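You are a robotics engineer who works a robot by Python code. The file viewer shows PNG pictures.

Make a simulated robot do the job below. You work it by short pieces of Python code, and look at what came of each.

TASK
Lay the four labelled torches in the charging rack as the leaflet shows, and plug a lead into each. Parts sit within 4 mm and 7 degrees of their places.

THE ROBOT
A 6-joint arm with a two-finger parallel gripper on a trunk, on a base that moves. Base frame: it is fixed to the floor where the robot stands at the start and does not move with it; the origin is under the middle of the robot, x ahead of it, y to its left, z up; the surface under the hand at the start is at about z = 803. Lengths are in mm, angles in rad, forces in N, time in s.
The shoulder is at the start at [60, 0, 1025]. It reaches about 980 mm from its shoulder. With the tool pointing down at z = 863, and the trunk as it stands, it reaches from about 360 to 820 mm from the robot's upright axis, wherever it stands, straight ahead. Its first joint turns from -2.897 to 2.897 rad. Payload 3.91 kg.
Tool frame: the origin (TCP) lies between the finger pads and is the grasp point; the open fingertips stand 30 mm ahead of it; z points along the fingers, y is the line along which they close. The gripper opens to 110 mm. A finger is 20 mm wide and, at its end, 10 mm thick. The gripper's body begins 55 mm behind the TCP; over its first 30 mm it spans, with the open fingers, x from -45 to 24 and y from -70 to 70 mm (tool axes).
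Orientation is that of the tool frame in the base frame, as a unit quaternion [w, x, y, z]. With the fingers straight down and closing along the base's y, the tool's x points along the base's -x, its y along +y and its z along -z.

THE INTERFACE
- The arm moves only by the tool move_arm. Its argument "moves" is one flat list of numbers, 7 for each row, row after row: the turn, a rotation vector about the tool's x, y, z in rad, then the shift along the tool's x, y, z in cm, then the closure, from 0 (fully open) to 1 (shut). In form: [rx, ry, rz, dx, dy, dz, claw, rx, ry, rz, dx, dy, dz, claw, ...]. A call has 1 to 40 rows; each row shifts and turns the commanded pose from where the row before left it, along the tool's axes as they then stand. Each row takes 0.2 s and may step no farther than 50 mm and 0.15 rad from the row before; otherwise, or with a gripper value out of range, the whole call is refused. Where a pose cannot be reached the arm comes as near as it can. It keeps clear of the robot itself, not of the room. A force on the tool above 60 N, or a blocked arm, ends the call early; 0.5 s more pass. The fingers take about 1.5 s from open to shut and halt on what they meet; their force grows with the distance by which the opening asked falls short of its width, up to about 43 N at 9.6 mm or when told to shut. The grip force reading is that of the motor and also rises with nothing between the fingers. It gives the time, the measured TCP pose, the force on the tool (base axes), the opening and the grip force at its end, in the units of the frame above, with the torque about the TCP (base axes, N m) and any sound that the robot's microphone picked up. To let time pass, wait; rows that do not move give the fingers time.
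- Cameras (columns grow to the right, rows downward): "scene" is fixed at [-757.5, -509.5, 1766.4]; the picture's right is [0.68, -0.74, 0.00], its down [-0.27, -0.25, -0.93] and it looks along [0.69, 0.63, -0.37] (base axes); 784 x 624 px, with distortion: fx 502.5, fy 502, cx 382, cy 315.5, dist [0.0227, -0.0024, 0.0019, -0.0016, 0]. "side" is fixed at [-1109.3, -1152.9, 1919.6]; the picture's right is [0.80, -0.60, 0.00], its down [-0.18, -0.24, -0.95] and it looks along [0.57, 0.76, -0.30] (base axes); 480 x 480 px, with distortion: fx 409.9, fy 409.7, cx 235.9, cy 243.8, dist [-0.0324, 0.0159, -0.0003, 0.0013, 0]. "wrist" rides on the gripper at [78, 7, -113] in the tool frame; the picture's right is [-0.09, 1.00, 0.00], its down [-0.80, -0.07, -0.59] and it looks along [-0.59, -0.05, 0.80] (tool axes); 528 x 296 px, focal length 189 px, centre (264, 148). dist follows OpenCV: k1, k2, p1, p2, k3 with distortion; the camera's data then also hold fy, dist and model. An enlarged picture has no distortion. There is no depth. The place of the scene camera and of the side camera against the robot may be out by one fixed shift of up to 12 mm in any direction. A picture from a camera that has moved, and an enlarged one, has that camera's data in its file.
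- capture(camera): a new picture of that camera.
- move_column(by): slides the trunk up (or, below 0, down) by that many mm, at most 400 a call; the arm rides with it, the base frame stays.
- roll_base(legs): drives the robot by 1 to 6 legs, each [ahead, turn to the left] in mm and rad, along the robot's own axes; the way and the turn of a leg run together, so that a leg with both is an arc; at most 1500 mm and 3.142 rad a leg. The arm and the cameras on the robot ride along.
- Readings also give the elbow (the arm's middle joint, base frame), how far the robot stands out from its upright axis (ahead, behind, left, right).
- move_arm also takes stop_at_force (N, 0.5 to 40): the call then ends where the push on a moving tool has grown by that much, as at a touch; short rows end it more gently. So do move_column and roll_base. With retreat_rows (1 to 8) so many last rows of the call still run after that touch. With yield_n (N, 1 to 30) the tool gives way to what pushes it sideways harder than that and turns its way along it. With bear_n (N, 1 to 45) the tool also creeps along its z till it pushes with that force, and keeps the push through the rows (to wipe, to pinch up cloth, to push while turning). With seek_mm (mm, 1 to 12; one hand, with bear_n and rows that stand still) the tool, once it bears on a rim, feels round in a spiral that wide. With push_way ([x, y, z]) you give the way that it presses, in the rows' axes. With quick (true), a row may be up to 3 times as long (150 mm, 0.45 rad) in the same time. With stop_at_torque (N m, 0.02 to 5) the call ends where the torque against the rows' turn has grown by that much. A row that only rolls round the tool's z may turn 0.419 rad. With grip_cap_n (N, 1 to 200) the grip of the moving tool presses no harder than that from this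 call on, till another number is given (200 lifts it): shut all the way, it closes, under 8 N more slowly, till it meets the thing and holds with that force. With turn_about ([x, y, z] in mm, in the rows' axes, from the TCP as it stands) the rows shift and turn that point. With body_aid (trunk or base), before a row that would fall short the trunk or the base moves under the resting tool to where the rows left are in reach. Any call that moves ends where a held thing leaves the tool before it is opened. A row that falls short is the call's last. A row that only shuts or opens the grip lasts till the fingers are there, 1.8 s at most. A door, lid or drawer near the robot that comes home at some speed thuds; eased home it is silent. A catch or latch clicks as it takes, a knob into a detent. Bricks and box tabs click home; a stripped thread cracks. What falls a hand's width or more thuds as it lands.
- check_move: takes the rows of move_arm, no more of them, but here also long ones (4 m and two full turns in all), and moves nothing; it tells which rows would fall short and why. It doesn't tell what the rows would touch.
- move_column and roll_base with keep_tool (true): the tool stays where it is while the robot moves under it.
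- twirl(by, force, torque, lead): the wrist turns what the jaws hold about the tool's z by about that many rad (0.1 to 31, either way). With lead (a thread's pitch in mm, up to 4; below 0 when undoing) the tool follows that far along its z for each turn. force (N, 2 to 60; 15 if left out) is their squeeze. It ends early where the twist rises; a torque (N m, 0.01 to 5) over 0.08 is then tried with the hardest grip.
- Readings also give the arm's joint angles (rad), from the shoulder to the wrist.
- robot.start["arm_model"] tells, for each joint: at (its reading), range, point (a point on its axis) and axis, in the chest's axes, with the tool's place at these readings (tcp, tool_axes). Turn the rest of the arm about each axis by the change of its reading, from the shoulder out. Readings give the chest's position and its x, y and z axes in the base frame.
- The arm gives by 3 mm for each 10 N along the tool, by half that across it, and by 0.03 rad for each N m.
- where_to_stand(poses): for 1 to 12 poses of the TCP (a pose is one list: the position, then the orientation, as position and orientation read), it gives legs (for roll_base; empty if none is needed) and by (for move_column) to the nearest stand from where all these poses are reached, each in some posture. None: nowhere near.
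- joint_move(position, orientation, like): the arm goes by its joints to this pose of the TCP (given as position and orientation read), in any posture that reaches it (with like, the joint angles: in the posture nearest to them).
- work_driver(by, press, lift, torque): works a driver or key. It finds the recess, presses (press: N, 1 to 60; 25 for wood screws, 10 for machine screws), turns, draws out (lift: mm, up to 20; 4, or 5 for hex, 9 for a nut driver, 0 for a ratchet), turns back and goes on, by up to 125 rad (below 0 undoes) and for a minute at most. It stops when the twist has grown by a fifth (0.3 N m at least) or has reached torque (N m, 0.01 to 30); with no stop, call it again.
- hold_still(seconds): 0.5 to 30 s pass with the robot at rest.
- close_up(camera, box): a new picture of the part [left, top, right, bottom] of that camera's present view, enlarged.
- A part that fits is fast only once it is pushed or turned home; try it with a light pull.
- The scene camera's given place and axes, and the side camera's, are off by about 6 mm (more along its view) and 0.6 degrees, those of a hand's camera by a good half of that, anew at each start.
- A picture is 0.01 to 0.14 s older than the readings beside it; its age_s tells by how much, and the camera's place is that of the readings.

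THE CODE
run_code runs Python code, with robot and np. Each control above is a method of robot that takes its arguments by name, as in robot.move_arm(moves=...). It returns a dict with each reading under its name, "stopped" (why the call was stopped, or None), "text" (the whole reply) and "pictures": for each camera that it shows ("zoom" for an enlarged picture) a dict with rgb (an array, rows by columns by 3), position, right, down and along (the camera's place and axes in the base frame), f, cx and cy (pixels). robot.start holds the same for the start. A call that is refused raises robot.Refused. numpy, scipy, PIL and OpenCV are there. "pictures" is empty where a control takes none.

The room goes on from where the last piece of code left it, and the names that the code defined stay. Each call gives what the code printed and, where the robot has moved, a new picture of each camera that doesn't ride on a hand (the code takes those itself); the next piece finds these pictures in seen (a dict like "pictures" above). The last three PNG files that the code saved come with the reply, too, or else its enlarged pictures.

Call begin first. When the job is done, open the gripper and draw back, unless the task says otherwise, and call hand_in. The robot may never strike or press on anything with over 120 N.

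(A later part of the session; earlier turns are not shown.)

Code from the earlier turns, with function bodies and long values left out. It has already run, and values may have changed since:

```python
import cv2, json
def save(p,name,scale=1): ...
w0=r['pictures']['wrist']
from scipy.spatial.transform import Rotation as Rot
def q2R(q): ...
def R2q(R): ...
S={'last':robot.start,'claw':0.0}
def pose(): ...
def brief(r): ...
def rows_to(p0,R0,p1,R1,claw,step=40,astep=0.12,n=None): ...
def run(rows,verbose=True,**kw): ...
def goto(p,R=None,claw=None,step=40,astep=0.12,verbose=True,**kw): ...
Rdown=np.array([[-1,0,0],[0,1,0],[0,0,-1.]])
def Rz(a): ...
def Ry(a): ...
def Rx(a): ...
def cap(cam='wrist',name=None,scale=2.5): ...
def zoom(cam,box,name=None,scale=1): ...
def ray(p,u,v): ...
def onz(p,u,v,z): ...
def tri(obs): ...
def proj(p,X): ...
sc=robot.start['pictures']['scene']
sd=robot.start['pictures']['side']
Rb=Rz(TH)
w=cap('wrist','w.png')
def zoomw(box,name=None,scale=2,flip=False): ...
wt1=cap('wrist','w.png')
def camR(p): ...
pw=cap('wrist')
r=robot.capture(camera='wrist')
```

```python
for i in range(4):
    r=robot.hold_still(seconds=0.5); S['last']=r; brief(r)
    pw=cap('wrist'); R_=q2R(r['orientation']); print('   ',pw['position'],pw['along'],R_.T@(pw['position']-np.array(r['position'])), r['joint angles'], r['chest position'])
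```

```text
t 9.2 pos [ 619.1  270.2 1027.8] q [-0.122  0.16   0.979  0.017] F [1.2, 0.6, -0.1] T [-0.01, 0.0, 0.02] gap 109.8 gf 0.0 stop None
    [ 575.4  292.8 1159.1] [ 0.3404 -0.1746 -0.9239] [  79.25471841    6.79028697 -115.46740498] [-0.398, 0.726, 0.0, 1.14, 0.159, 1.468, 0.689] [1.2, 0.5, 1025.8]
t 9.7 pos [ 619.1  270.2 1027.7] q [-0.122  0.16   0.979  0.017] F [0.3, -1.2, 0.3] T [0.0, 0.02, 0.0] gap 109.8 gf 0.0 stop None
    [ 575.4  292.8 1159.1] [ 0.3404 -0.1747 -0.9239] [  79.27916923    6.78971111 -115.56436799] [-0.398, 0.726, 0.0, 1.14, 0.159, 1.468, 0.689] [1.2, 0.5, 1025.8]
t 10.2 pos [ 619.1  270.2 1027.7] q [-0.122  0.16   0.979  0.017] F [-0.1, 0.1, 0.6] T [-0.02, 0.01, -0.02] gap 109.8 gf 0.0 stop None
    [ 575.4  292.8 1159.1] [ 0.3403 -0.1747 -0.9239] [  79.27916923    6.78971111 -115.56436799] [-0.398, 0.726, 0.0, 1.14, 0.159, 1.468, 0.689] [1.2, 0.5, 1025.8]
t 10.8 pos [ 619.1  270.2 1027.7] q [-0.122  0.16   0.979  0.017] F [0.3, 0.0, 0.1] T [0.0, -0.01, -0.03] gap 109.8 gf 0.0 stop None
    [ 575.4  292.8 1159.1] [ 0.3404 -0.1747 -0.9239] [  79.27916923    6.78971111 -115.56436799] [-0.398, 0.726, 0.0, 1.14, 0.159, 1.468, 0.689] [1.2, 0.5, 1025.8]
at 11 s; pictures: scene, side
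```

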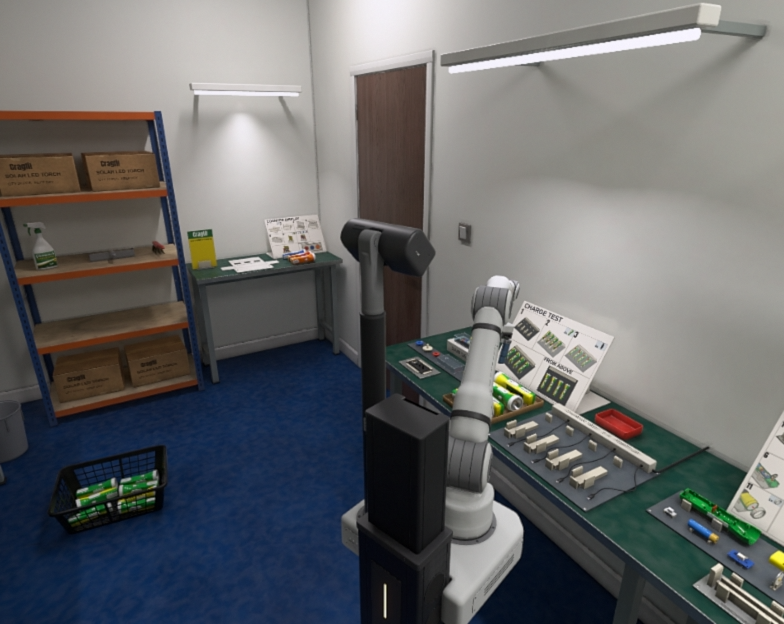

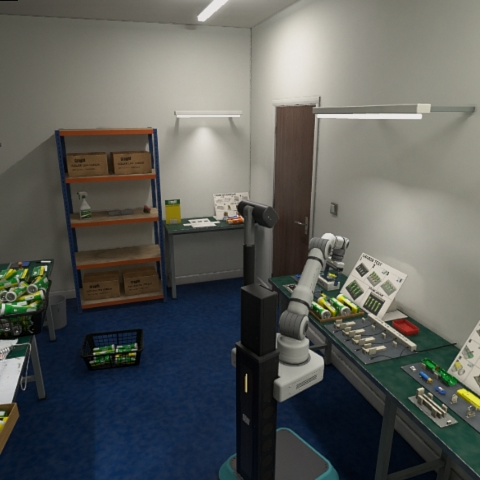

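```python
def B(u,v,z): return Rb@np.array([u,v,z],float)
def toB(X): return Rb.T@np.array(X,float)
CAMt=np.array([78.5,7.3,-113.5]); 
CAMR=np.array([[-0.0901,-0.8005,-0.5926],[0.9959,-0.0728,-0.053],[-0.0006,-0.5949,0.8038]]); u_,s_,vt_=np.linalg.svd(CAMR); CAMR=u_@vt_
def settle(s=0.5,verbose=False):
    r=robot.hold_still(seconds=s); S['last']=r
    if verbose: brief(r)
    return r
def viewpos(X,R,dist,px=(264,80)):
    d=CAMR@np.array([(px[0]-264)/188.6,(px[1]-148)/188.6,1]); d/=np.linalg.norm(d)
    return np.array(X)-R@(CAMt+d*dist)
def zoomat(pw,X,half=44,name=None,scale=2.5):
    u,v=proj(pw,X); hw=half; hh=half*296/528
    if not (0<u<528 and 0<v<296): return None
    u=min(max(u,hw),528-hw); v=min(max(v,hh),296-hh)
    p=zoom('wrist',[u-hw,v-hh,u+hw,v+hh])
    if name: save(p,name,scale)
    return p
def find_led(z,X,rad=60):
    im=z['rgb'].astype(float); R,G,Bc=im[...,0],im[...,1],im[...,2]
    m=((R>G*1.45)&(R>Bc*1.25)&(R>60)&(Bc>G*0.9)).astype(np.uint8)
    m=cv2.morphologyEx(m,cv2.MORPH_CLOSE,np.ones((3,3),np.uint8))
    cs,_=cv2.findContours(m,cv2.RETR_EXTERNAL,cv2.CHAIN_APPROX_NONE)
    u0,v0=proj(z,X); best=None
    for c in cs:
        h=cv2.convexHull(c); M=cv2.moments(h)
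        if M['m00']<15: continue
        u,v=M['m10']/M['m00'],M['m01']/M['m00']
        if np.hypot(u-u0,v-v0)<rad and (best is None or M['m00']>best[2]): best=(u,v,M['m00'])
    return best
LED=[np.array([549,287,852.]),np.array([621.6,288,852.]),np.array([679.3,244.8,852.]),B(635,468,852)]
VIEWS=[]
def ledview():
    r=settle(); pw=cap('wrist'); ob={}
    for i,X in enumerate(LED):
        z=zoomat(pw,X)
        if z is None: continue
        f=find_led(z,X,80)
        if f: ob[i]=(z,f[0],f[1],f[2])
    VIEWS.append(dict(r=r,pw=pw,ob=ob))
    R_=q2R(r['orientation'])
    print(len(VIEWS)-1,np.round(R_.T@(pw['position']-np.array(r['position'])),1),{i:np.round(onz(o[0],o[1],o[2],852),1).tolist()[:2]+[int(o[3])] for i,o in ob.items()})
    return pw
ledview()
C=B(510,457,852)
for yaw,tilt,dist in [(0,0.0,270),(0,0.45,250),(np.pi/2,0.25,260),(np.pi/2,0.0,270),(np.pi/2,0.5,250),(0.8,0.3,330),(-0.8,0.3,260),(-np.pi/2,0.25,260),(-np.pi/2,0.0,270),(-np.pi/2,0.5,250)]:
    R=Rb@Rz(yaw)@Ry(tilt)@Rdown; p=viewpos(C,R,dist)
    p0,R0=pose()
    print(yaw,tilt,np.round(p),np.round(toB(p)))
```

```text
0 [  79.3    6.8 -115.6] {0: [549.1, 287.2, 107], 1: [622.3, 288.2, 78], 2: [679.9, 244.4, 48]}
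0 0.0 [629. 273. 997.] [511. 457. 997.]
0 0.45 [685. 254. 962.] [571. 456. 962.]
1.5707963267948966 0.25 [640. 309. 982.] [511. 495. 982.]
1.5707963267948966 0.0 [629. 275. 997.] [510. 458. 997.]
1.5707963267948966 0.5 [650. 337. 959.] [511. 524. 959.]
0.8 0.3 [ 667.  295. 1050.] [ 540.  490. 1050.]
-0.8 0.3 [646. 234. 980.] [540. 425. 980.]
-1.5707963267948966 0.25 [615. 238. 982.] [509. 419. 982.]
-1.5707963267948966 0.0 [627. 273. 997.] [510. 456. 997.]
-1.5707963267948966 0.5 [606. 211. 959.] [509. 390. 959.]
at 11 s; pictures: scene, side, 040_zoom.png, 041_zoom.png, 042_zoom.png
```

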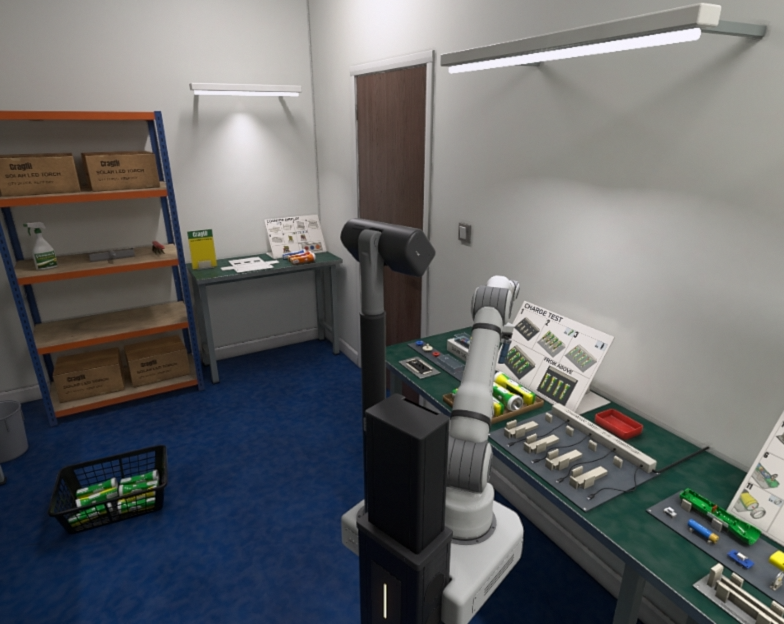

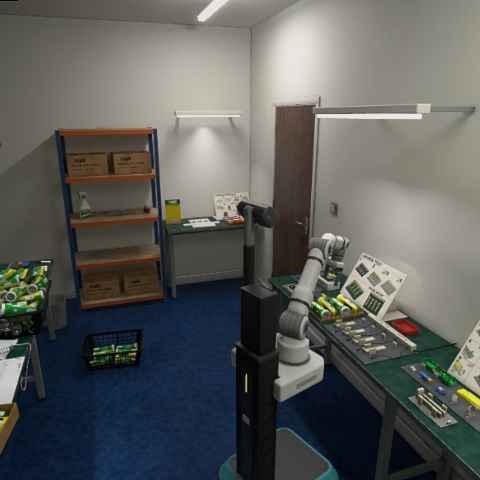

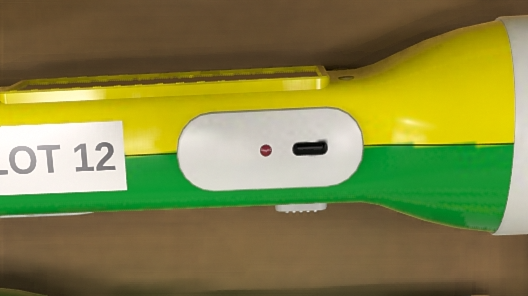

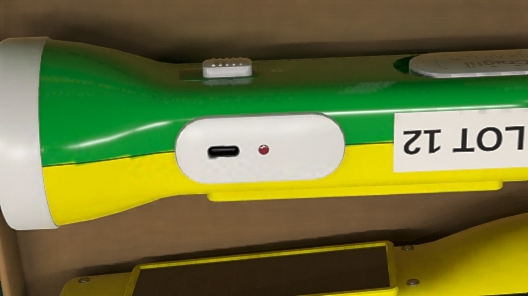

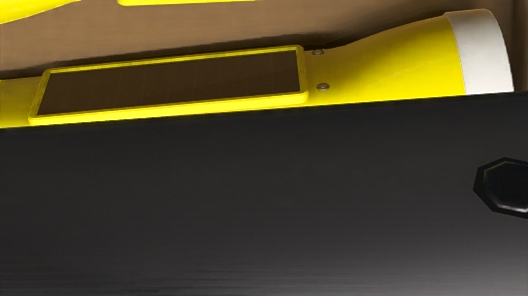

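```python
def check(p,R):
    p0,R0=pose(); rows=rows_to(p0,R0,np.array(p,float),R,S['claw'])
    c=robot.check_move(moves=[float(x) for row in rows for x in row]); return c
for yaw,tilt,dist in [(0,0.0,270),(0,0.45,250),(0.8,0.3,330),(np.pi/2,0.5,250),(np.pi/2,0.25,260),(np.pi/2,0.0,270),(-0.8,0.3,260),(-np.pi/2,0.25,260),(-np.pi/2,0.0,270),(-np.pi/2,0.5,250)]:
    R=Rb@Rz(yaw)@Ry(tilt)@Rdown; p=viewpos(C,R,dist)
    c=check(p,R); print(c['text'][:200])
    if 'short' in c['text'] and 'no row' not in c['text'].lower(): 
        print(c); break
    goto(p,R); pw=ledview()
save(pw,'w.png',2.5)
```

```text
every row is in reach
t 12.3 pos [629.6 272.7 999.7] q [-0.005  0.161  0.987  0.   ] F [0.0, 0.0, -0.6] T [0.07, -0.01, -0.01] gap 109.8 gf 0.1 stop None
1 [  80.4    6.9 -112.3] {0: [548.5, 286.8, 221], 1: [621.1, 287.8, 122], 2: [678.0, 244.3, 68], 3: [749.4, 242.6, 45]}
every row is in reach
t 14.0 pos [685.9 252.  961.4] q [-0.216  0.153  0.964  0.034] F [0.5, 0.2, -0.6] T [-0.02, 0.0, -0.03] gap 109.8 gf 0.0 stop None
2 [  79.3    7.9 -114.1] {0: [549.9, 287.7, 192], 1: [623.4, 288.9, 149], 2: [681.1, 245.2, 125]}
every row is in reach
t 16.3 pos [ 665.5  294.  1052.2] q [-0.147 -0.232  0.961 -0.035] F [-0.1, 0.2, -0.6] T [0.01, 0.03, -0.02] gap 109.8 gf 0.0 stop None
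3 [  78.8    7.4 -113.5] {0: [551.5, 282.7, 84], 1: [624.2, 283.9, 69], 2: [681.5, 240.5, 63], 3: [753.5, 238.7, 36]}
every row is in reach
t 18.6 pos [650.2 338.  957.9] q [-0.201 -0.569  0.784 -0.146] F [-0.2, -0.1, 0.5] T [0.0, -0.03, 0.03] gap 109.8 gf 0.1 stop None
4 [  78.4    7.5 -113.6] {0: [554.3, 282.9, 164], 1: [627.6, 284.2, 136], 2: [685.2, 240.6, 144], 3: [757.6, 238.9, 121]}
every row is in reach
t 20.1 pos [639.6 310.3 983.7] q [-0.101 -0.583  0.803 -0.073] F [-0.1, 0.2, -0.6] T [-0.01, 0.03, 0.0] gap 109.8 gf 0.1 stop None
5 [  77.4    8.5 -113. ] {0: [554.7, 283.6, 142], 1: [627.5, 284.8, 123], 2: [684.9, 241.4, 137], 3: [757.0, 239.6, 116]}
every row is in reach
t 21.6 pos [628.6 273.7 996.1] q [ 0.001 -0.584  0.811  0.001] F [0.4, -0.1, -0.1] T [-0.04, 0.0, -0.01] gap 109.8 gf 0.1 stop None
6 [  78.6    7.1 -115.2] {0: [555.9, 282.8, 128], 1: [628.8, 284.0, 101], 2: [686.2, 240.5, 121], 3: [758.6, 238.7, 95]}
every row is in reach
t 26.5 pos [645.9 233.2 980.7] q [-0.128  0.525  0.838  0.081] F [-1.0, -0.8, -0.1] T [0.01, -0.01, -0.05] gap 109.8 gf 0.0 stop None
7 [  79.3    6.5 -113.6] {0: [547.7, 291.4, 152], 1: [621.2, 292.6, 142], 2: [678.6, 249.0, 115]}
every row is in reach
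t 28.7 pos [617.2 239.4 983.1] q [-0.073  0.805  0.58   0.104] F [-0.3, -0.4, -0.3] T [-0.02, -0.03, 0.01] gap 109.8 gf 0.0 stop None
8 [  78.8    5.3 -113.8] {0: [552.2, 293.4, 107], 1: [625.3, 294.5, 142], 2: [682.7, 251.0, 132], 3: [754.7, 249.2, 152]}
every row is in reach
t 30.3 pos [627.3 270.9 995.6] q [-0.002  0.81   0.586 -0.001] F [-0.3, 0.2, -0.3] T [0.0, -0.02, -0.01] gap 109.8 gf 0.0 stop None
9 [  79.3    4.9 -114.5] {0: [552.6, 292.8, 102], 1: [625.3, 294.0, 126], 2: [682.2, 250.9, 113], 3: [753.6, 249.1, 132]}
every row is in reach
t 32.1 pos [605.9 213.5 961.5] q [-0.143  0.788  0.565  0.199] F [-0.8, 0.5, 0.3] T [-0.02, -0.02, 0.0] gap 109.8 gf 0.1 stop None
10 [  77.     6.8 -114.1] {0: [553.1, 292.2, 120], 1: [626.5, 293.2, 147], 2: [684.0, 249.6, 147], 3: [756.2, 247.9, 164]}
at 33 s; pictures: scene, side, w.png
```

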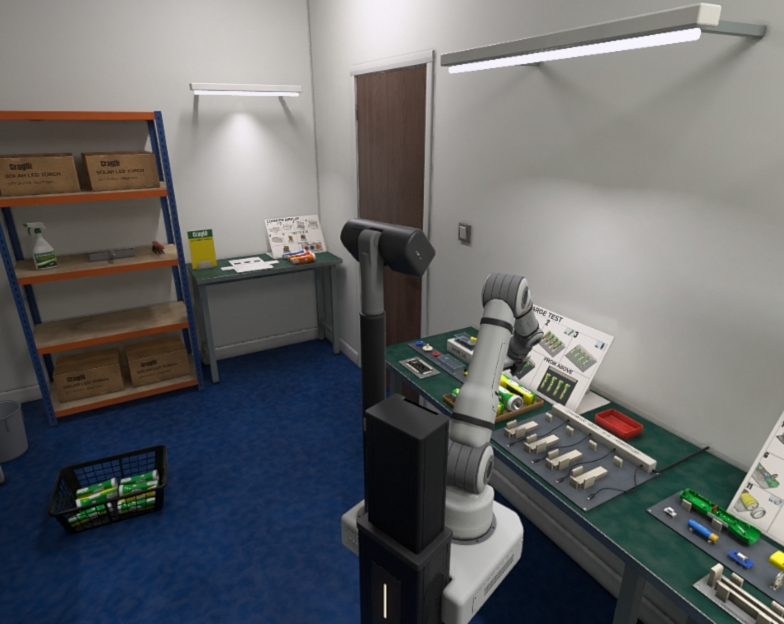

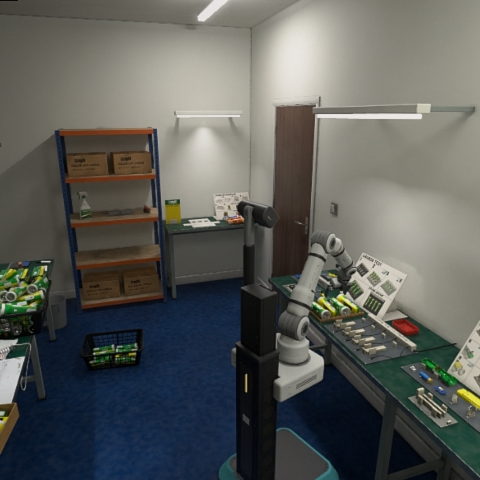

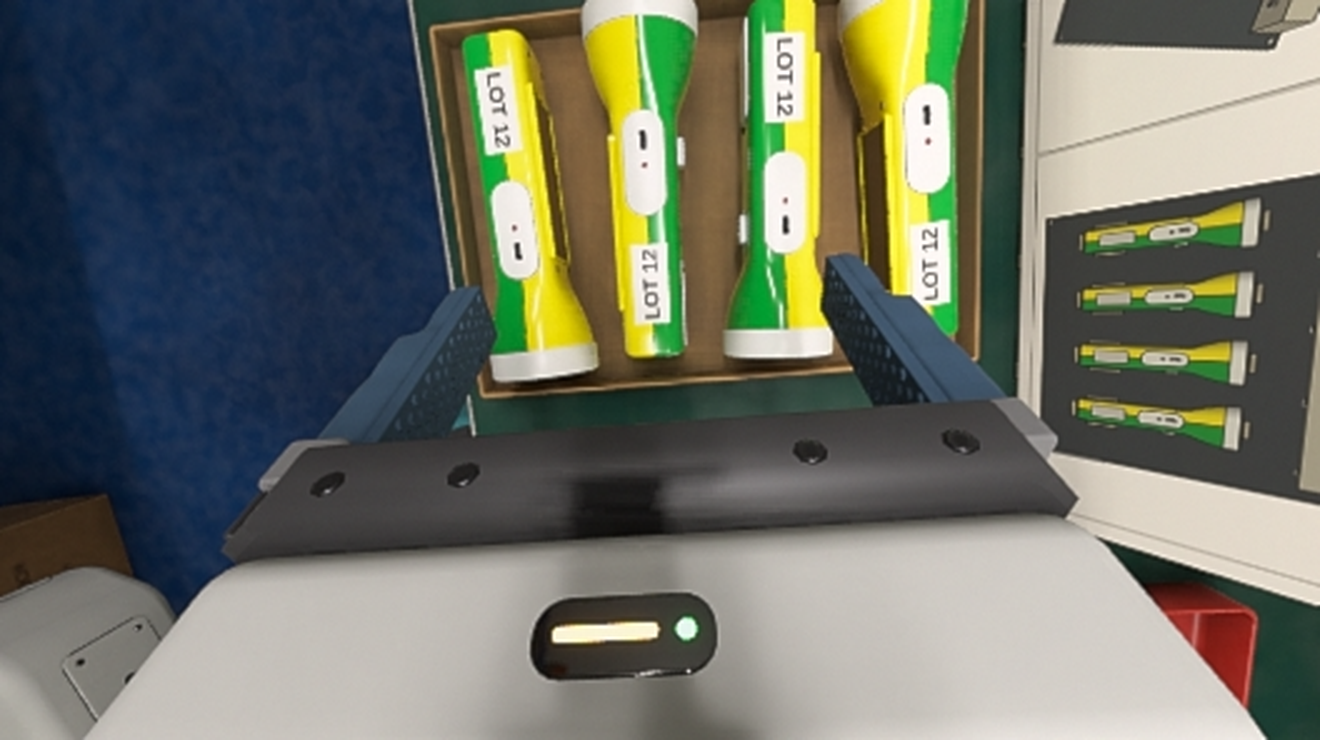

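```python
from scipy.optimize import least_squares
def orth(M):
    u,s,vt=np.linalg.svd(M); return u@vt
# mean nominal camera in tool
Ms=[q2R(V['r']['orientation']).T@camR(V['pw']) for V in VIEWS]; CAMR=orth(np.mean(Ms,0))
ts=np.array([q2R(V['r']['orientation']).T@(V['pw']['position']-np.array(V['r']['position'])) for V in VIEWS]); print(ts.mean(0),ts.std(0))
print('rot scatter',np.array([Rot.from_matrix(CAMR.T@orth(M)).as_rotvec() for M in Ms]).std(0))
CAMt=ts.mean(0)
def toolpose(V,mode):
    Rr=q2R(V['r']['orientation']); pr=np.array(V['r']['position'])
    Rc=orth(camR(V['pw']))@CAMR.T; pc=V['pw']['position']-Rc@CAMt
    if mode=='read': return pr,Rr
    if mode=='cam': return pc,Rc
    if mode=='readpos': return pr,Rc
    return (pr+pc)/2,orth(Rr+Rc)
def fit(mode):
    def res(x):
        dR=Rot.from_rotvec(x[:3]).as_matrix(); out=[]
        for V in VIEWS:
            p,R=toolpose(V,mode); Rc=orth(camR(V['pw']))
            for i,(z,u,v,a) in V['ob'].items():
                o,d=ray(z,u,v); dc=Rc.T@d
                dw=R@dR@CAMR@dc; ow=p+R@(CAMt+x[3:6])
                e=x[6+3*i:9+3*i]-ow; out+=list(e-dw*(e@dw))
        return np.array(out)
    x0=np.r_[np.zeros(6),np.concatenate(LED)]
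    s=least_squares(res,x0,x_scale=np.r_[[0.005]*3,[1]*15]); 
    cov=np.linalg.inv(s.jac.T@s.jac)*np.mean(s.fun**2)*1.5
    print(mode,'rms',np.sqrt(np.mean(s.fun**2)*1.5),np.round(s.x[:3],4),np.round(s.x[3:6],2),'sd',np.round(np.sqrt(np.diag(cov))[:6],4)); print(np.round(s.x[6:].reshape(-1,3),1).tolist())
    return s
for m in ['read','cam','readpos','avg']: s=fit(m)
```

```text
[  78.77792499    6.88412898 -113.94409364] [0.92019976 0.9776218  0.88428079]
rot scatter [0.00174436 0.00138869 0.00143117]
read rms 0.43477402218579103 [-0.0063 -0.0137  0.0054] [-0.59  1.46 -1.7 ] sd [0.003  0.0025 0.0054 0.7526 0.7208 1.7116]
[[554.8, 288.2, 853.1], [627.9, 288.8, 853.1], [685.1, 244.8, 853.3], [756.8, 242.7, 854.3]]
cam rms 0.5938479421973655 [-0.0196 -0.0072  0.0137] [-3.91 -1.59  4.97] sd [0.0042 0.0034 0.0075 1.0092 0.9626 2.3525]
[[555.4, 289.2, 851.2], [627.0, 288.9, 851.4], [682.5, 245.2, 851.4], [752.9, 242.1, 851.7]]
readpos rms 0.45263746236204544 [-0.0097 -0.009   0.011 ] [-1.75  0.97 -2.39] sd [0.0032 0.0026 0.0056 0.7839 0.7509 1.7823]
[[554.8, 288.6, 853.3], [628.0, 288.8, 853.4], [684.9, 244.4, 853.6], [756.6, 241.8, 854.5]]
avg rms 0.3954101005480859 [-0.0129 -0.0105  0.0095] [-2.24 -0.07  1.6 ] sd [0.0028 0.0023 0.0049 0.6784 0.6481 1.5615]
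[[555.1, 288.7, 852.1], [627.4, 288.9, 852.3], [683.8, 245.0, 852.4], [754.8, 242.4, 853.0]]
at 33 s; pictures: none, as the robot has not moved
```

```python
goto(B(500,380,1030),Rb@Rz(-0.6)@Rdown)
RV=[]
def shot(name=None):
    r=settle(); pw=cap('wrist',name); V=dict(r=r,pw=pw,ob={},z={}); return V
goto(B(560,120,1060),Rb@Ry(0.3)@Rdown)
V=shot('w.png'); RV.append(V)
V['z']['a']=zoomw([150,0,290,79],'z1.png',2.5)
V['z']['b']=zoomw([270,0,410,79],'z2.png',2.5)
```

```text
t 35.0 pos [ 592.3  202.  1029.4] q [0.003 0.442 0.897 0.002] F [0.2, -0.5, -0.5] T [-0.03, -0.01, 0.01] gap 109.8 gf 0.0 stop None
t 36.8 pos [ 570.9  -62.9 1062.8] q [-0.149  0.157  0.976  0.026] F [0.1, 0.9, -0.4] T [0.03, -0.02, 0.0] gap 109.8 gf 0.0 stop None
at 37 s; pictures: scene, side, w.png, z1.png, z2.png
```

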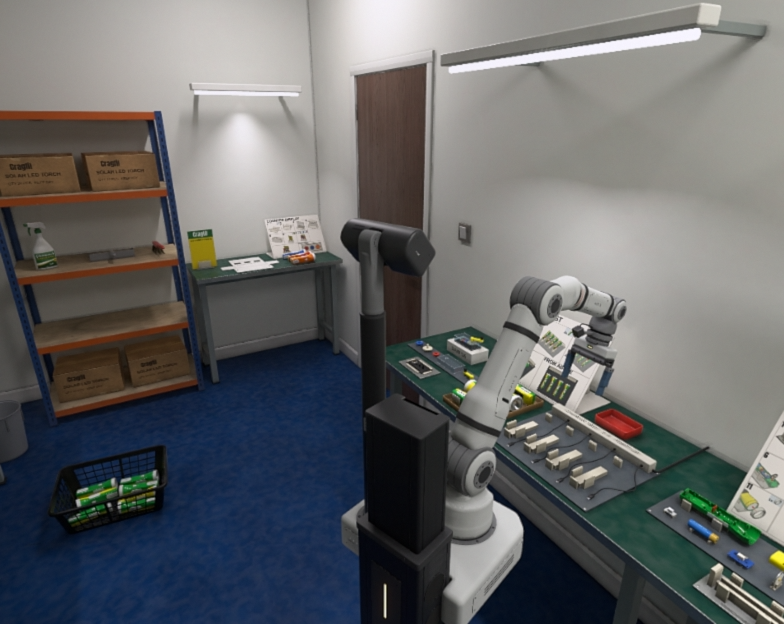

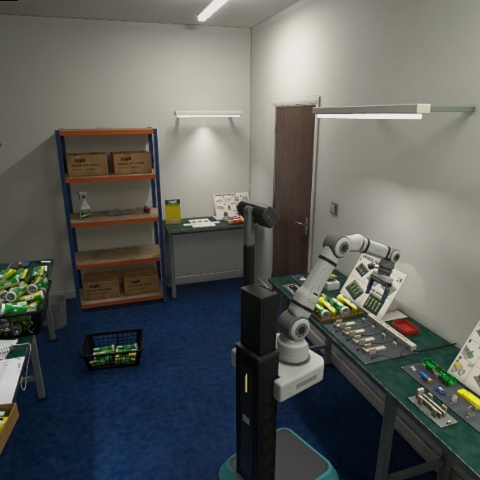

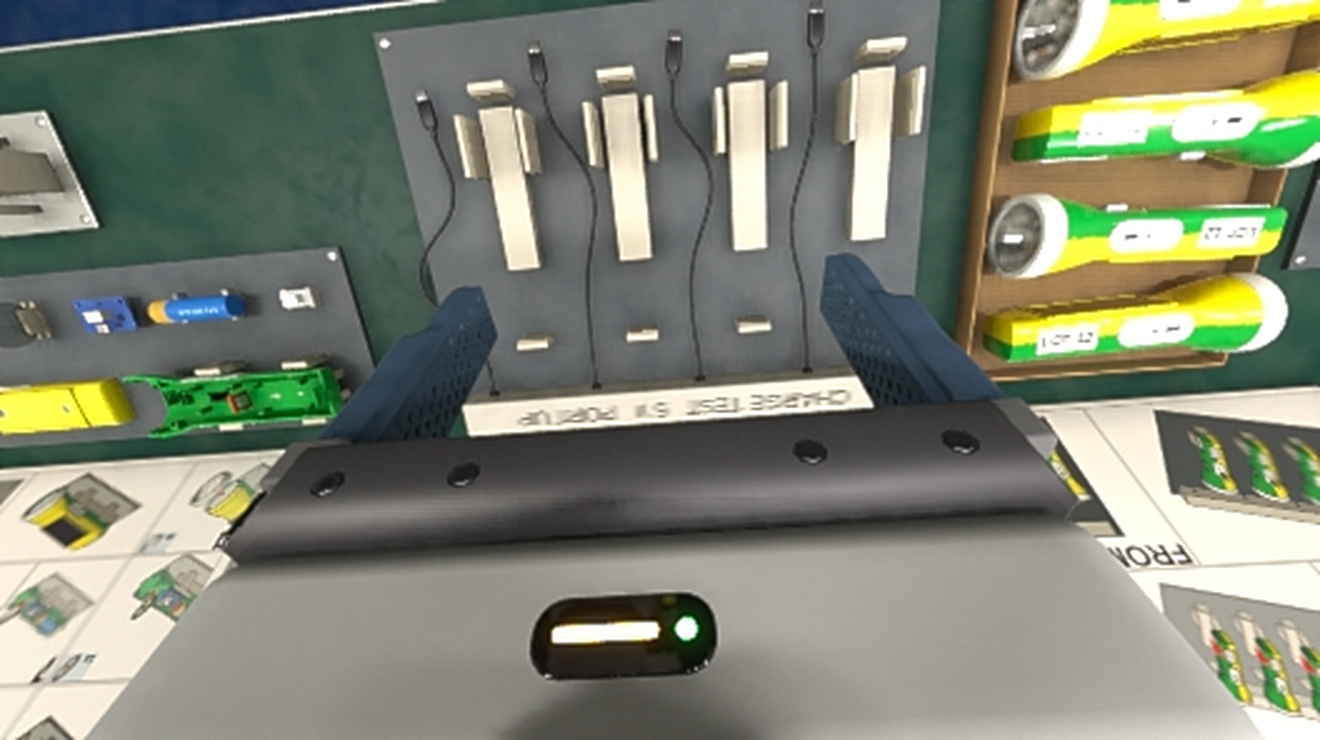

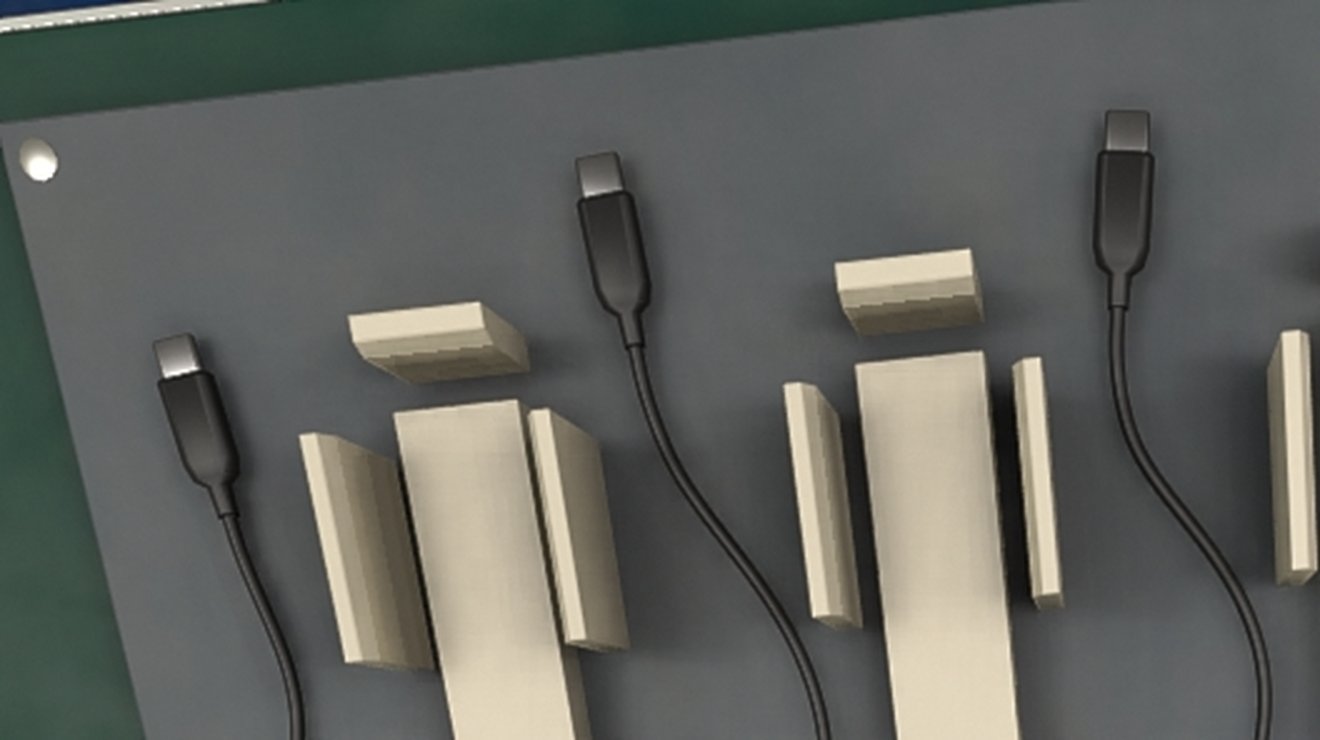

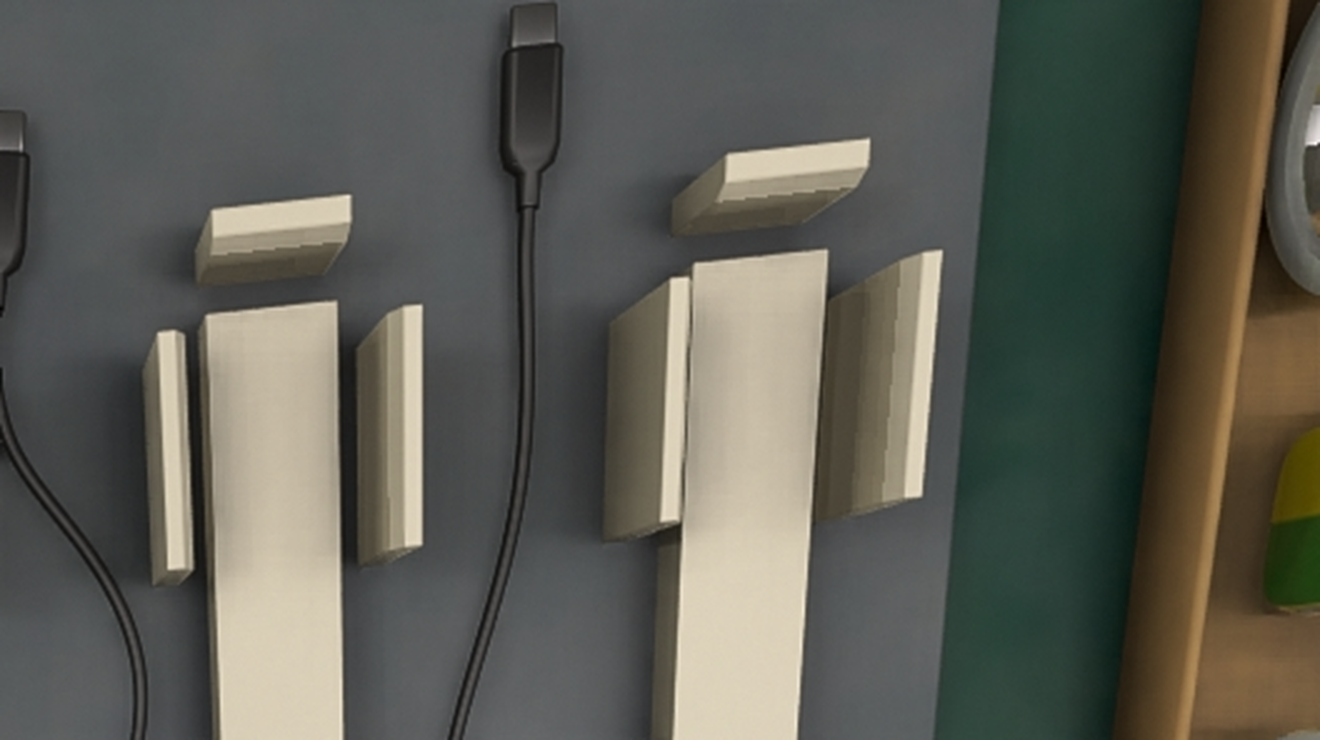

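```python
import time
def hires(box=(130,0,410,160),k=5,pw=None):
    if pw is None: pw=cap('wrist')
    l,t,r,b=box; W=int((r-l)*k);H=int((b-t)*k)
    f=pw['f']*k; cx=(pw['cx']-l)*k; cy=(pw['cy']-t)*k
    uu,vv=np.meshgrid(np.arange(W),np.arange(H))
    D=np.stack([(uu+0.5-cx)/f,(vv+0.5-cy)/f,np.ones(uu.shape)],-1)@orth(camR(pw)).T
    out=np.zeros((H,W,3),np.uint8); best=np.full((H,W),9.0)
    tw=528/k*1.0; th=tw*296/528
    nx=int(np.ceil((r-l)/(tw*0.9))); ny=int(np.ceil((b-t)/(th*0.85)))
    for i in range(nx):
        for j in range(ny):
            cu=l+(i+0.5)*(r-l)/nx; cv_=t+(j+0.5)*(b-t)/ny
            cu=min(max(cu,tw/2),528-tw/2); cv_=min(max(cv_,th/2),296-th/2)
            z=zoom('wrist',[cu-tw/2,cv_-th/2,cu+tw/2,cv_+th/2])
            Dz=D@orth(camR(z)); mu=(z['cx']+z['f']*Dz[...,0]/Dz[...,2]-0.5).astype(np.float32); mv=(z['cy']+z['f']*Dz[...,1]/Dz[...,2]-0.5).astype(np.float32)
            sc_=np.maximum(np.abs(mu-263.5)/264,np.abs(mv-147.5)/148)
            im=cv2.remap(z['rgb'].astype(np.uint8),mu,mv,cv2.INTER_CUBIC)
            m=(sc_<best)&(sc_<1)&(Dz[...,2]>0); out[m]=im[m]; best[m]=sc_[m]
    return dict(rgb=out,position=pw['position'],right=pw['right'],down=pw['down'],along=pw['along'],f=f,cx=cx,cy=cy)
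t0=time.time()
V['h']=hires((140,0,400,170),5,V['pw']); save(V['h'],'h.png'); print(time.time()-t0)
```

```text
10.039061546325684
at 37 s; pictures: h.png
```

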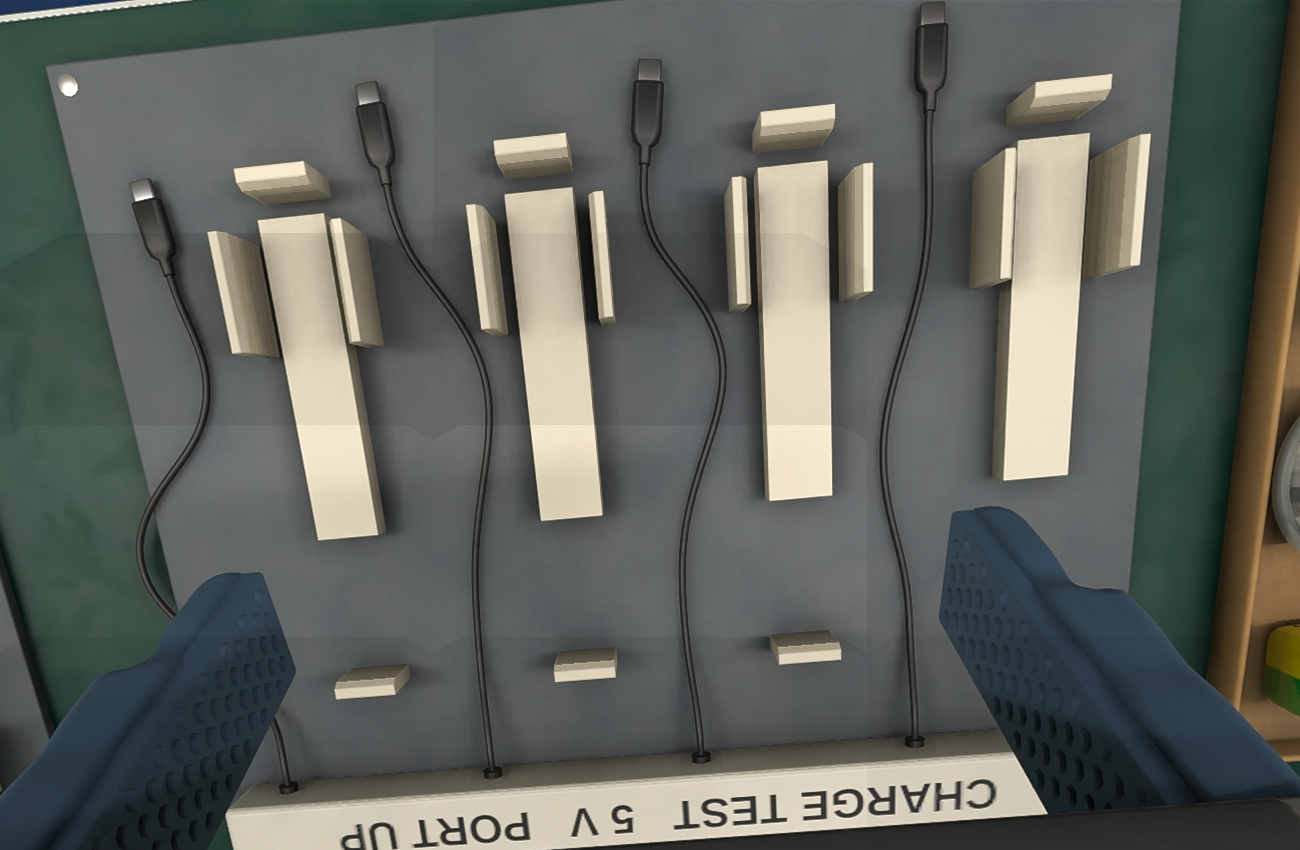

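```python
C=B(500,140,815)
for k,(yaw,tilt,dist,CC) in enumerate([(0,-0.25,330,B(500,140,815)),(np.pi/2,0.3,300,B(500,150,815)),(0,0.4,215,B(470,140,815)),(-np.pi/2,0.3,300,B(500,130,815))]):
    R=Rb@Rz(yaw)@Ry(tilt)@Rdown; p=viewpos(CC,R,dist,(264,75))
    c=check(p,R); print(np.round(toB(p)),c['text'][:200])
    if 'every row' not in c['text']: continue
    goto(p,R); V=shot(); RV.append(V)
    V['h']=hires((140,0,400,170),5,V['pw']); save(V['h'],f'h{len(RV)-1}.png')
```

```text
[ 442.  141. 1011.] every row is in reach
t 38.7 pos [ 462.8   -2.8 1007.5] q [ 0.127  0.155  0.98  -0.02 ] F [-0.1, 1.0, -0.3] T [-0.05, 0.02, -0.02] gap 109.8 gf 0.2 stop None
[500. 202. 983.] every row is in reach
t 42.4 pos [536.6  33.7 983.2] q [-0.122 -0.581  0.8   -0.089] F [0.3, 0.3, 0.4] T [-0.02, 0.0, -0.05] gap 109.8 gf 0.0 stop None
[527. 138. 892.] every row is in reach
t 46.1 pos [544.5 -33.8 892.1] q [-0.198  0.159  0.967  0.032] F [-0.4, 0.4, 0.3] T [-0.01, 0.01, 0.01] gap 109.8 gf 0.1 stop None
[500.  78. 983.] every row is in reach
t 49.7 pos [497.2 -83.7 984.4] q [-0.082  0.801  0.58   0.123] F [0.6, -0.6, 0.7] T [0.02, 0.0, -0.04] gap 109.8 gf 0.0 stop None
at 50 s; pictures: scene, side, h2.png, h3.png, h4.png
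```

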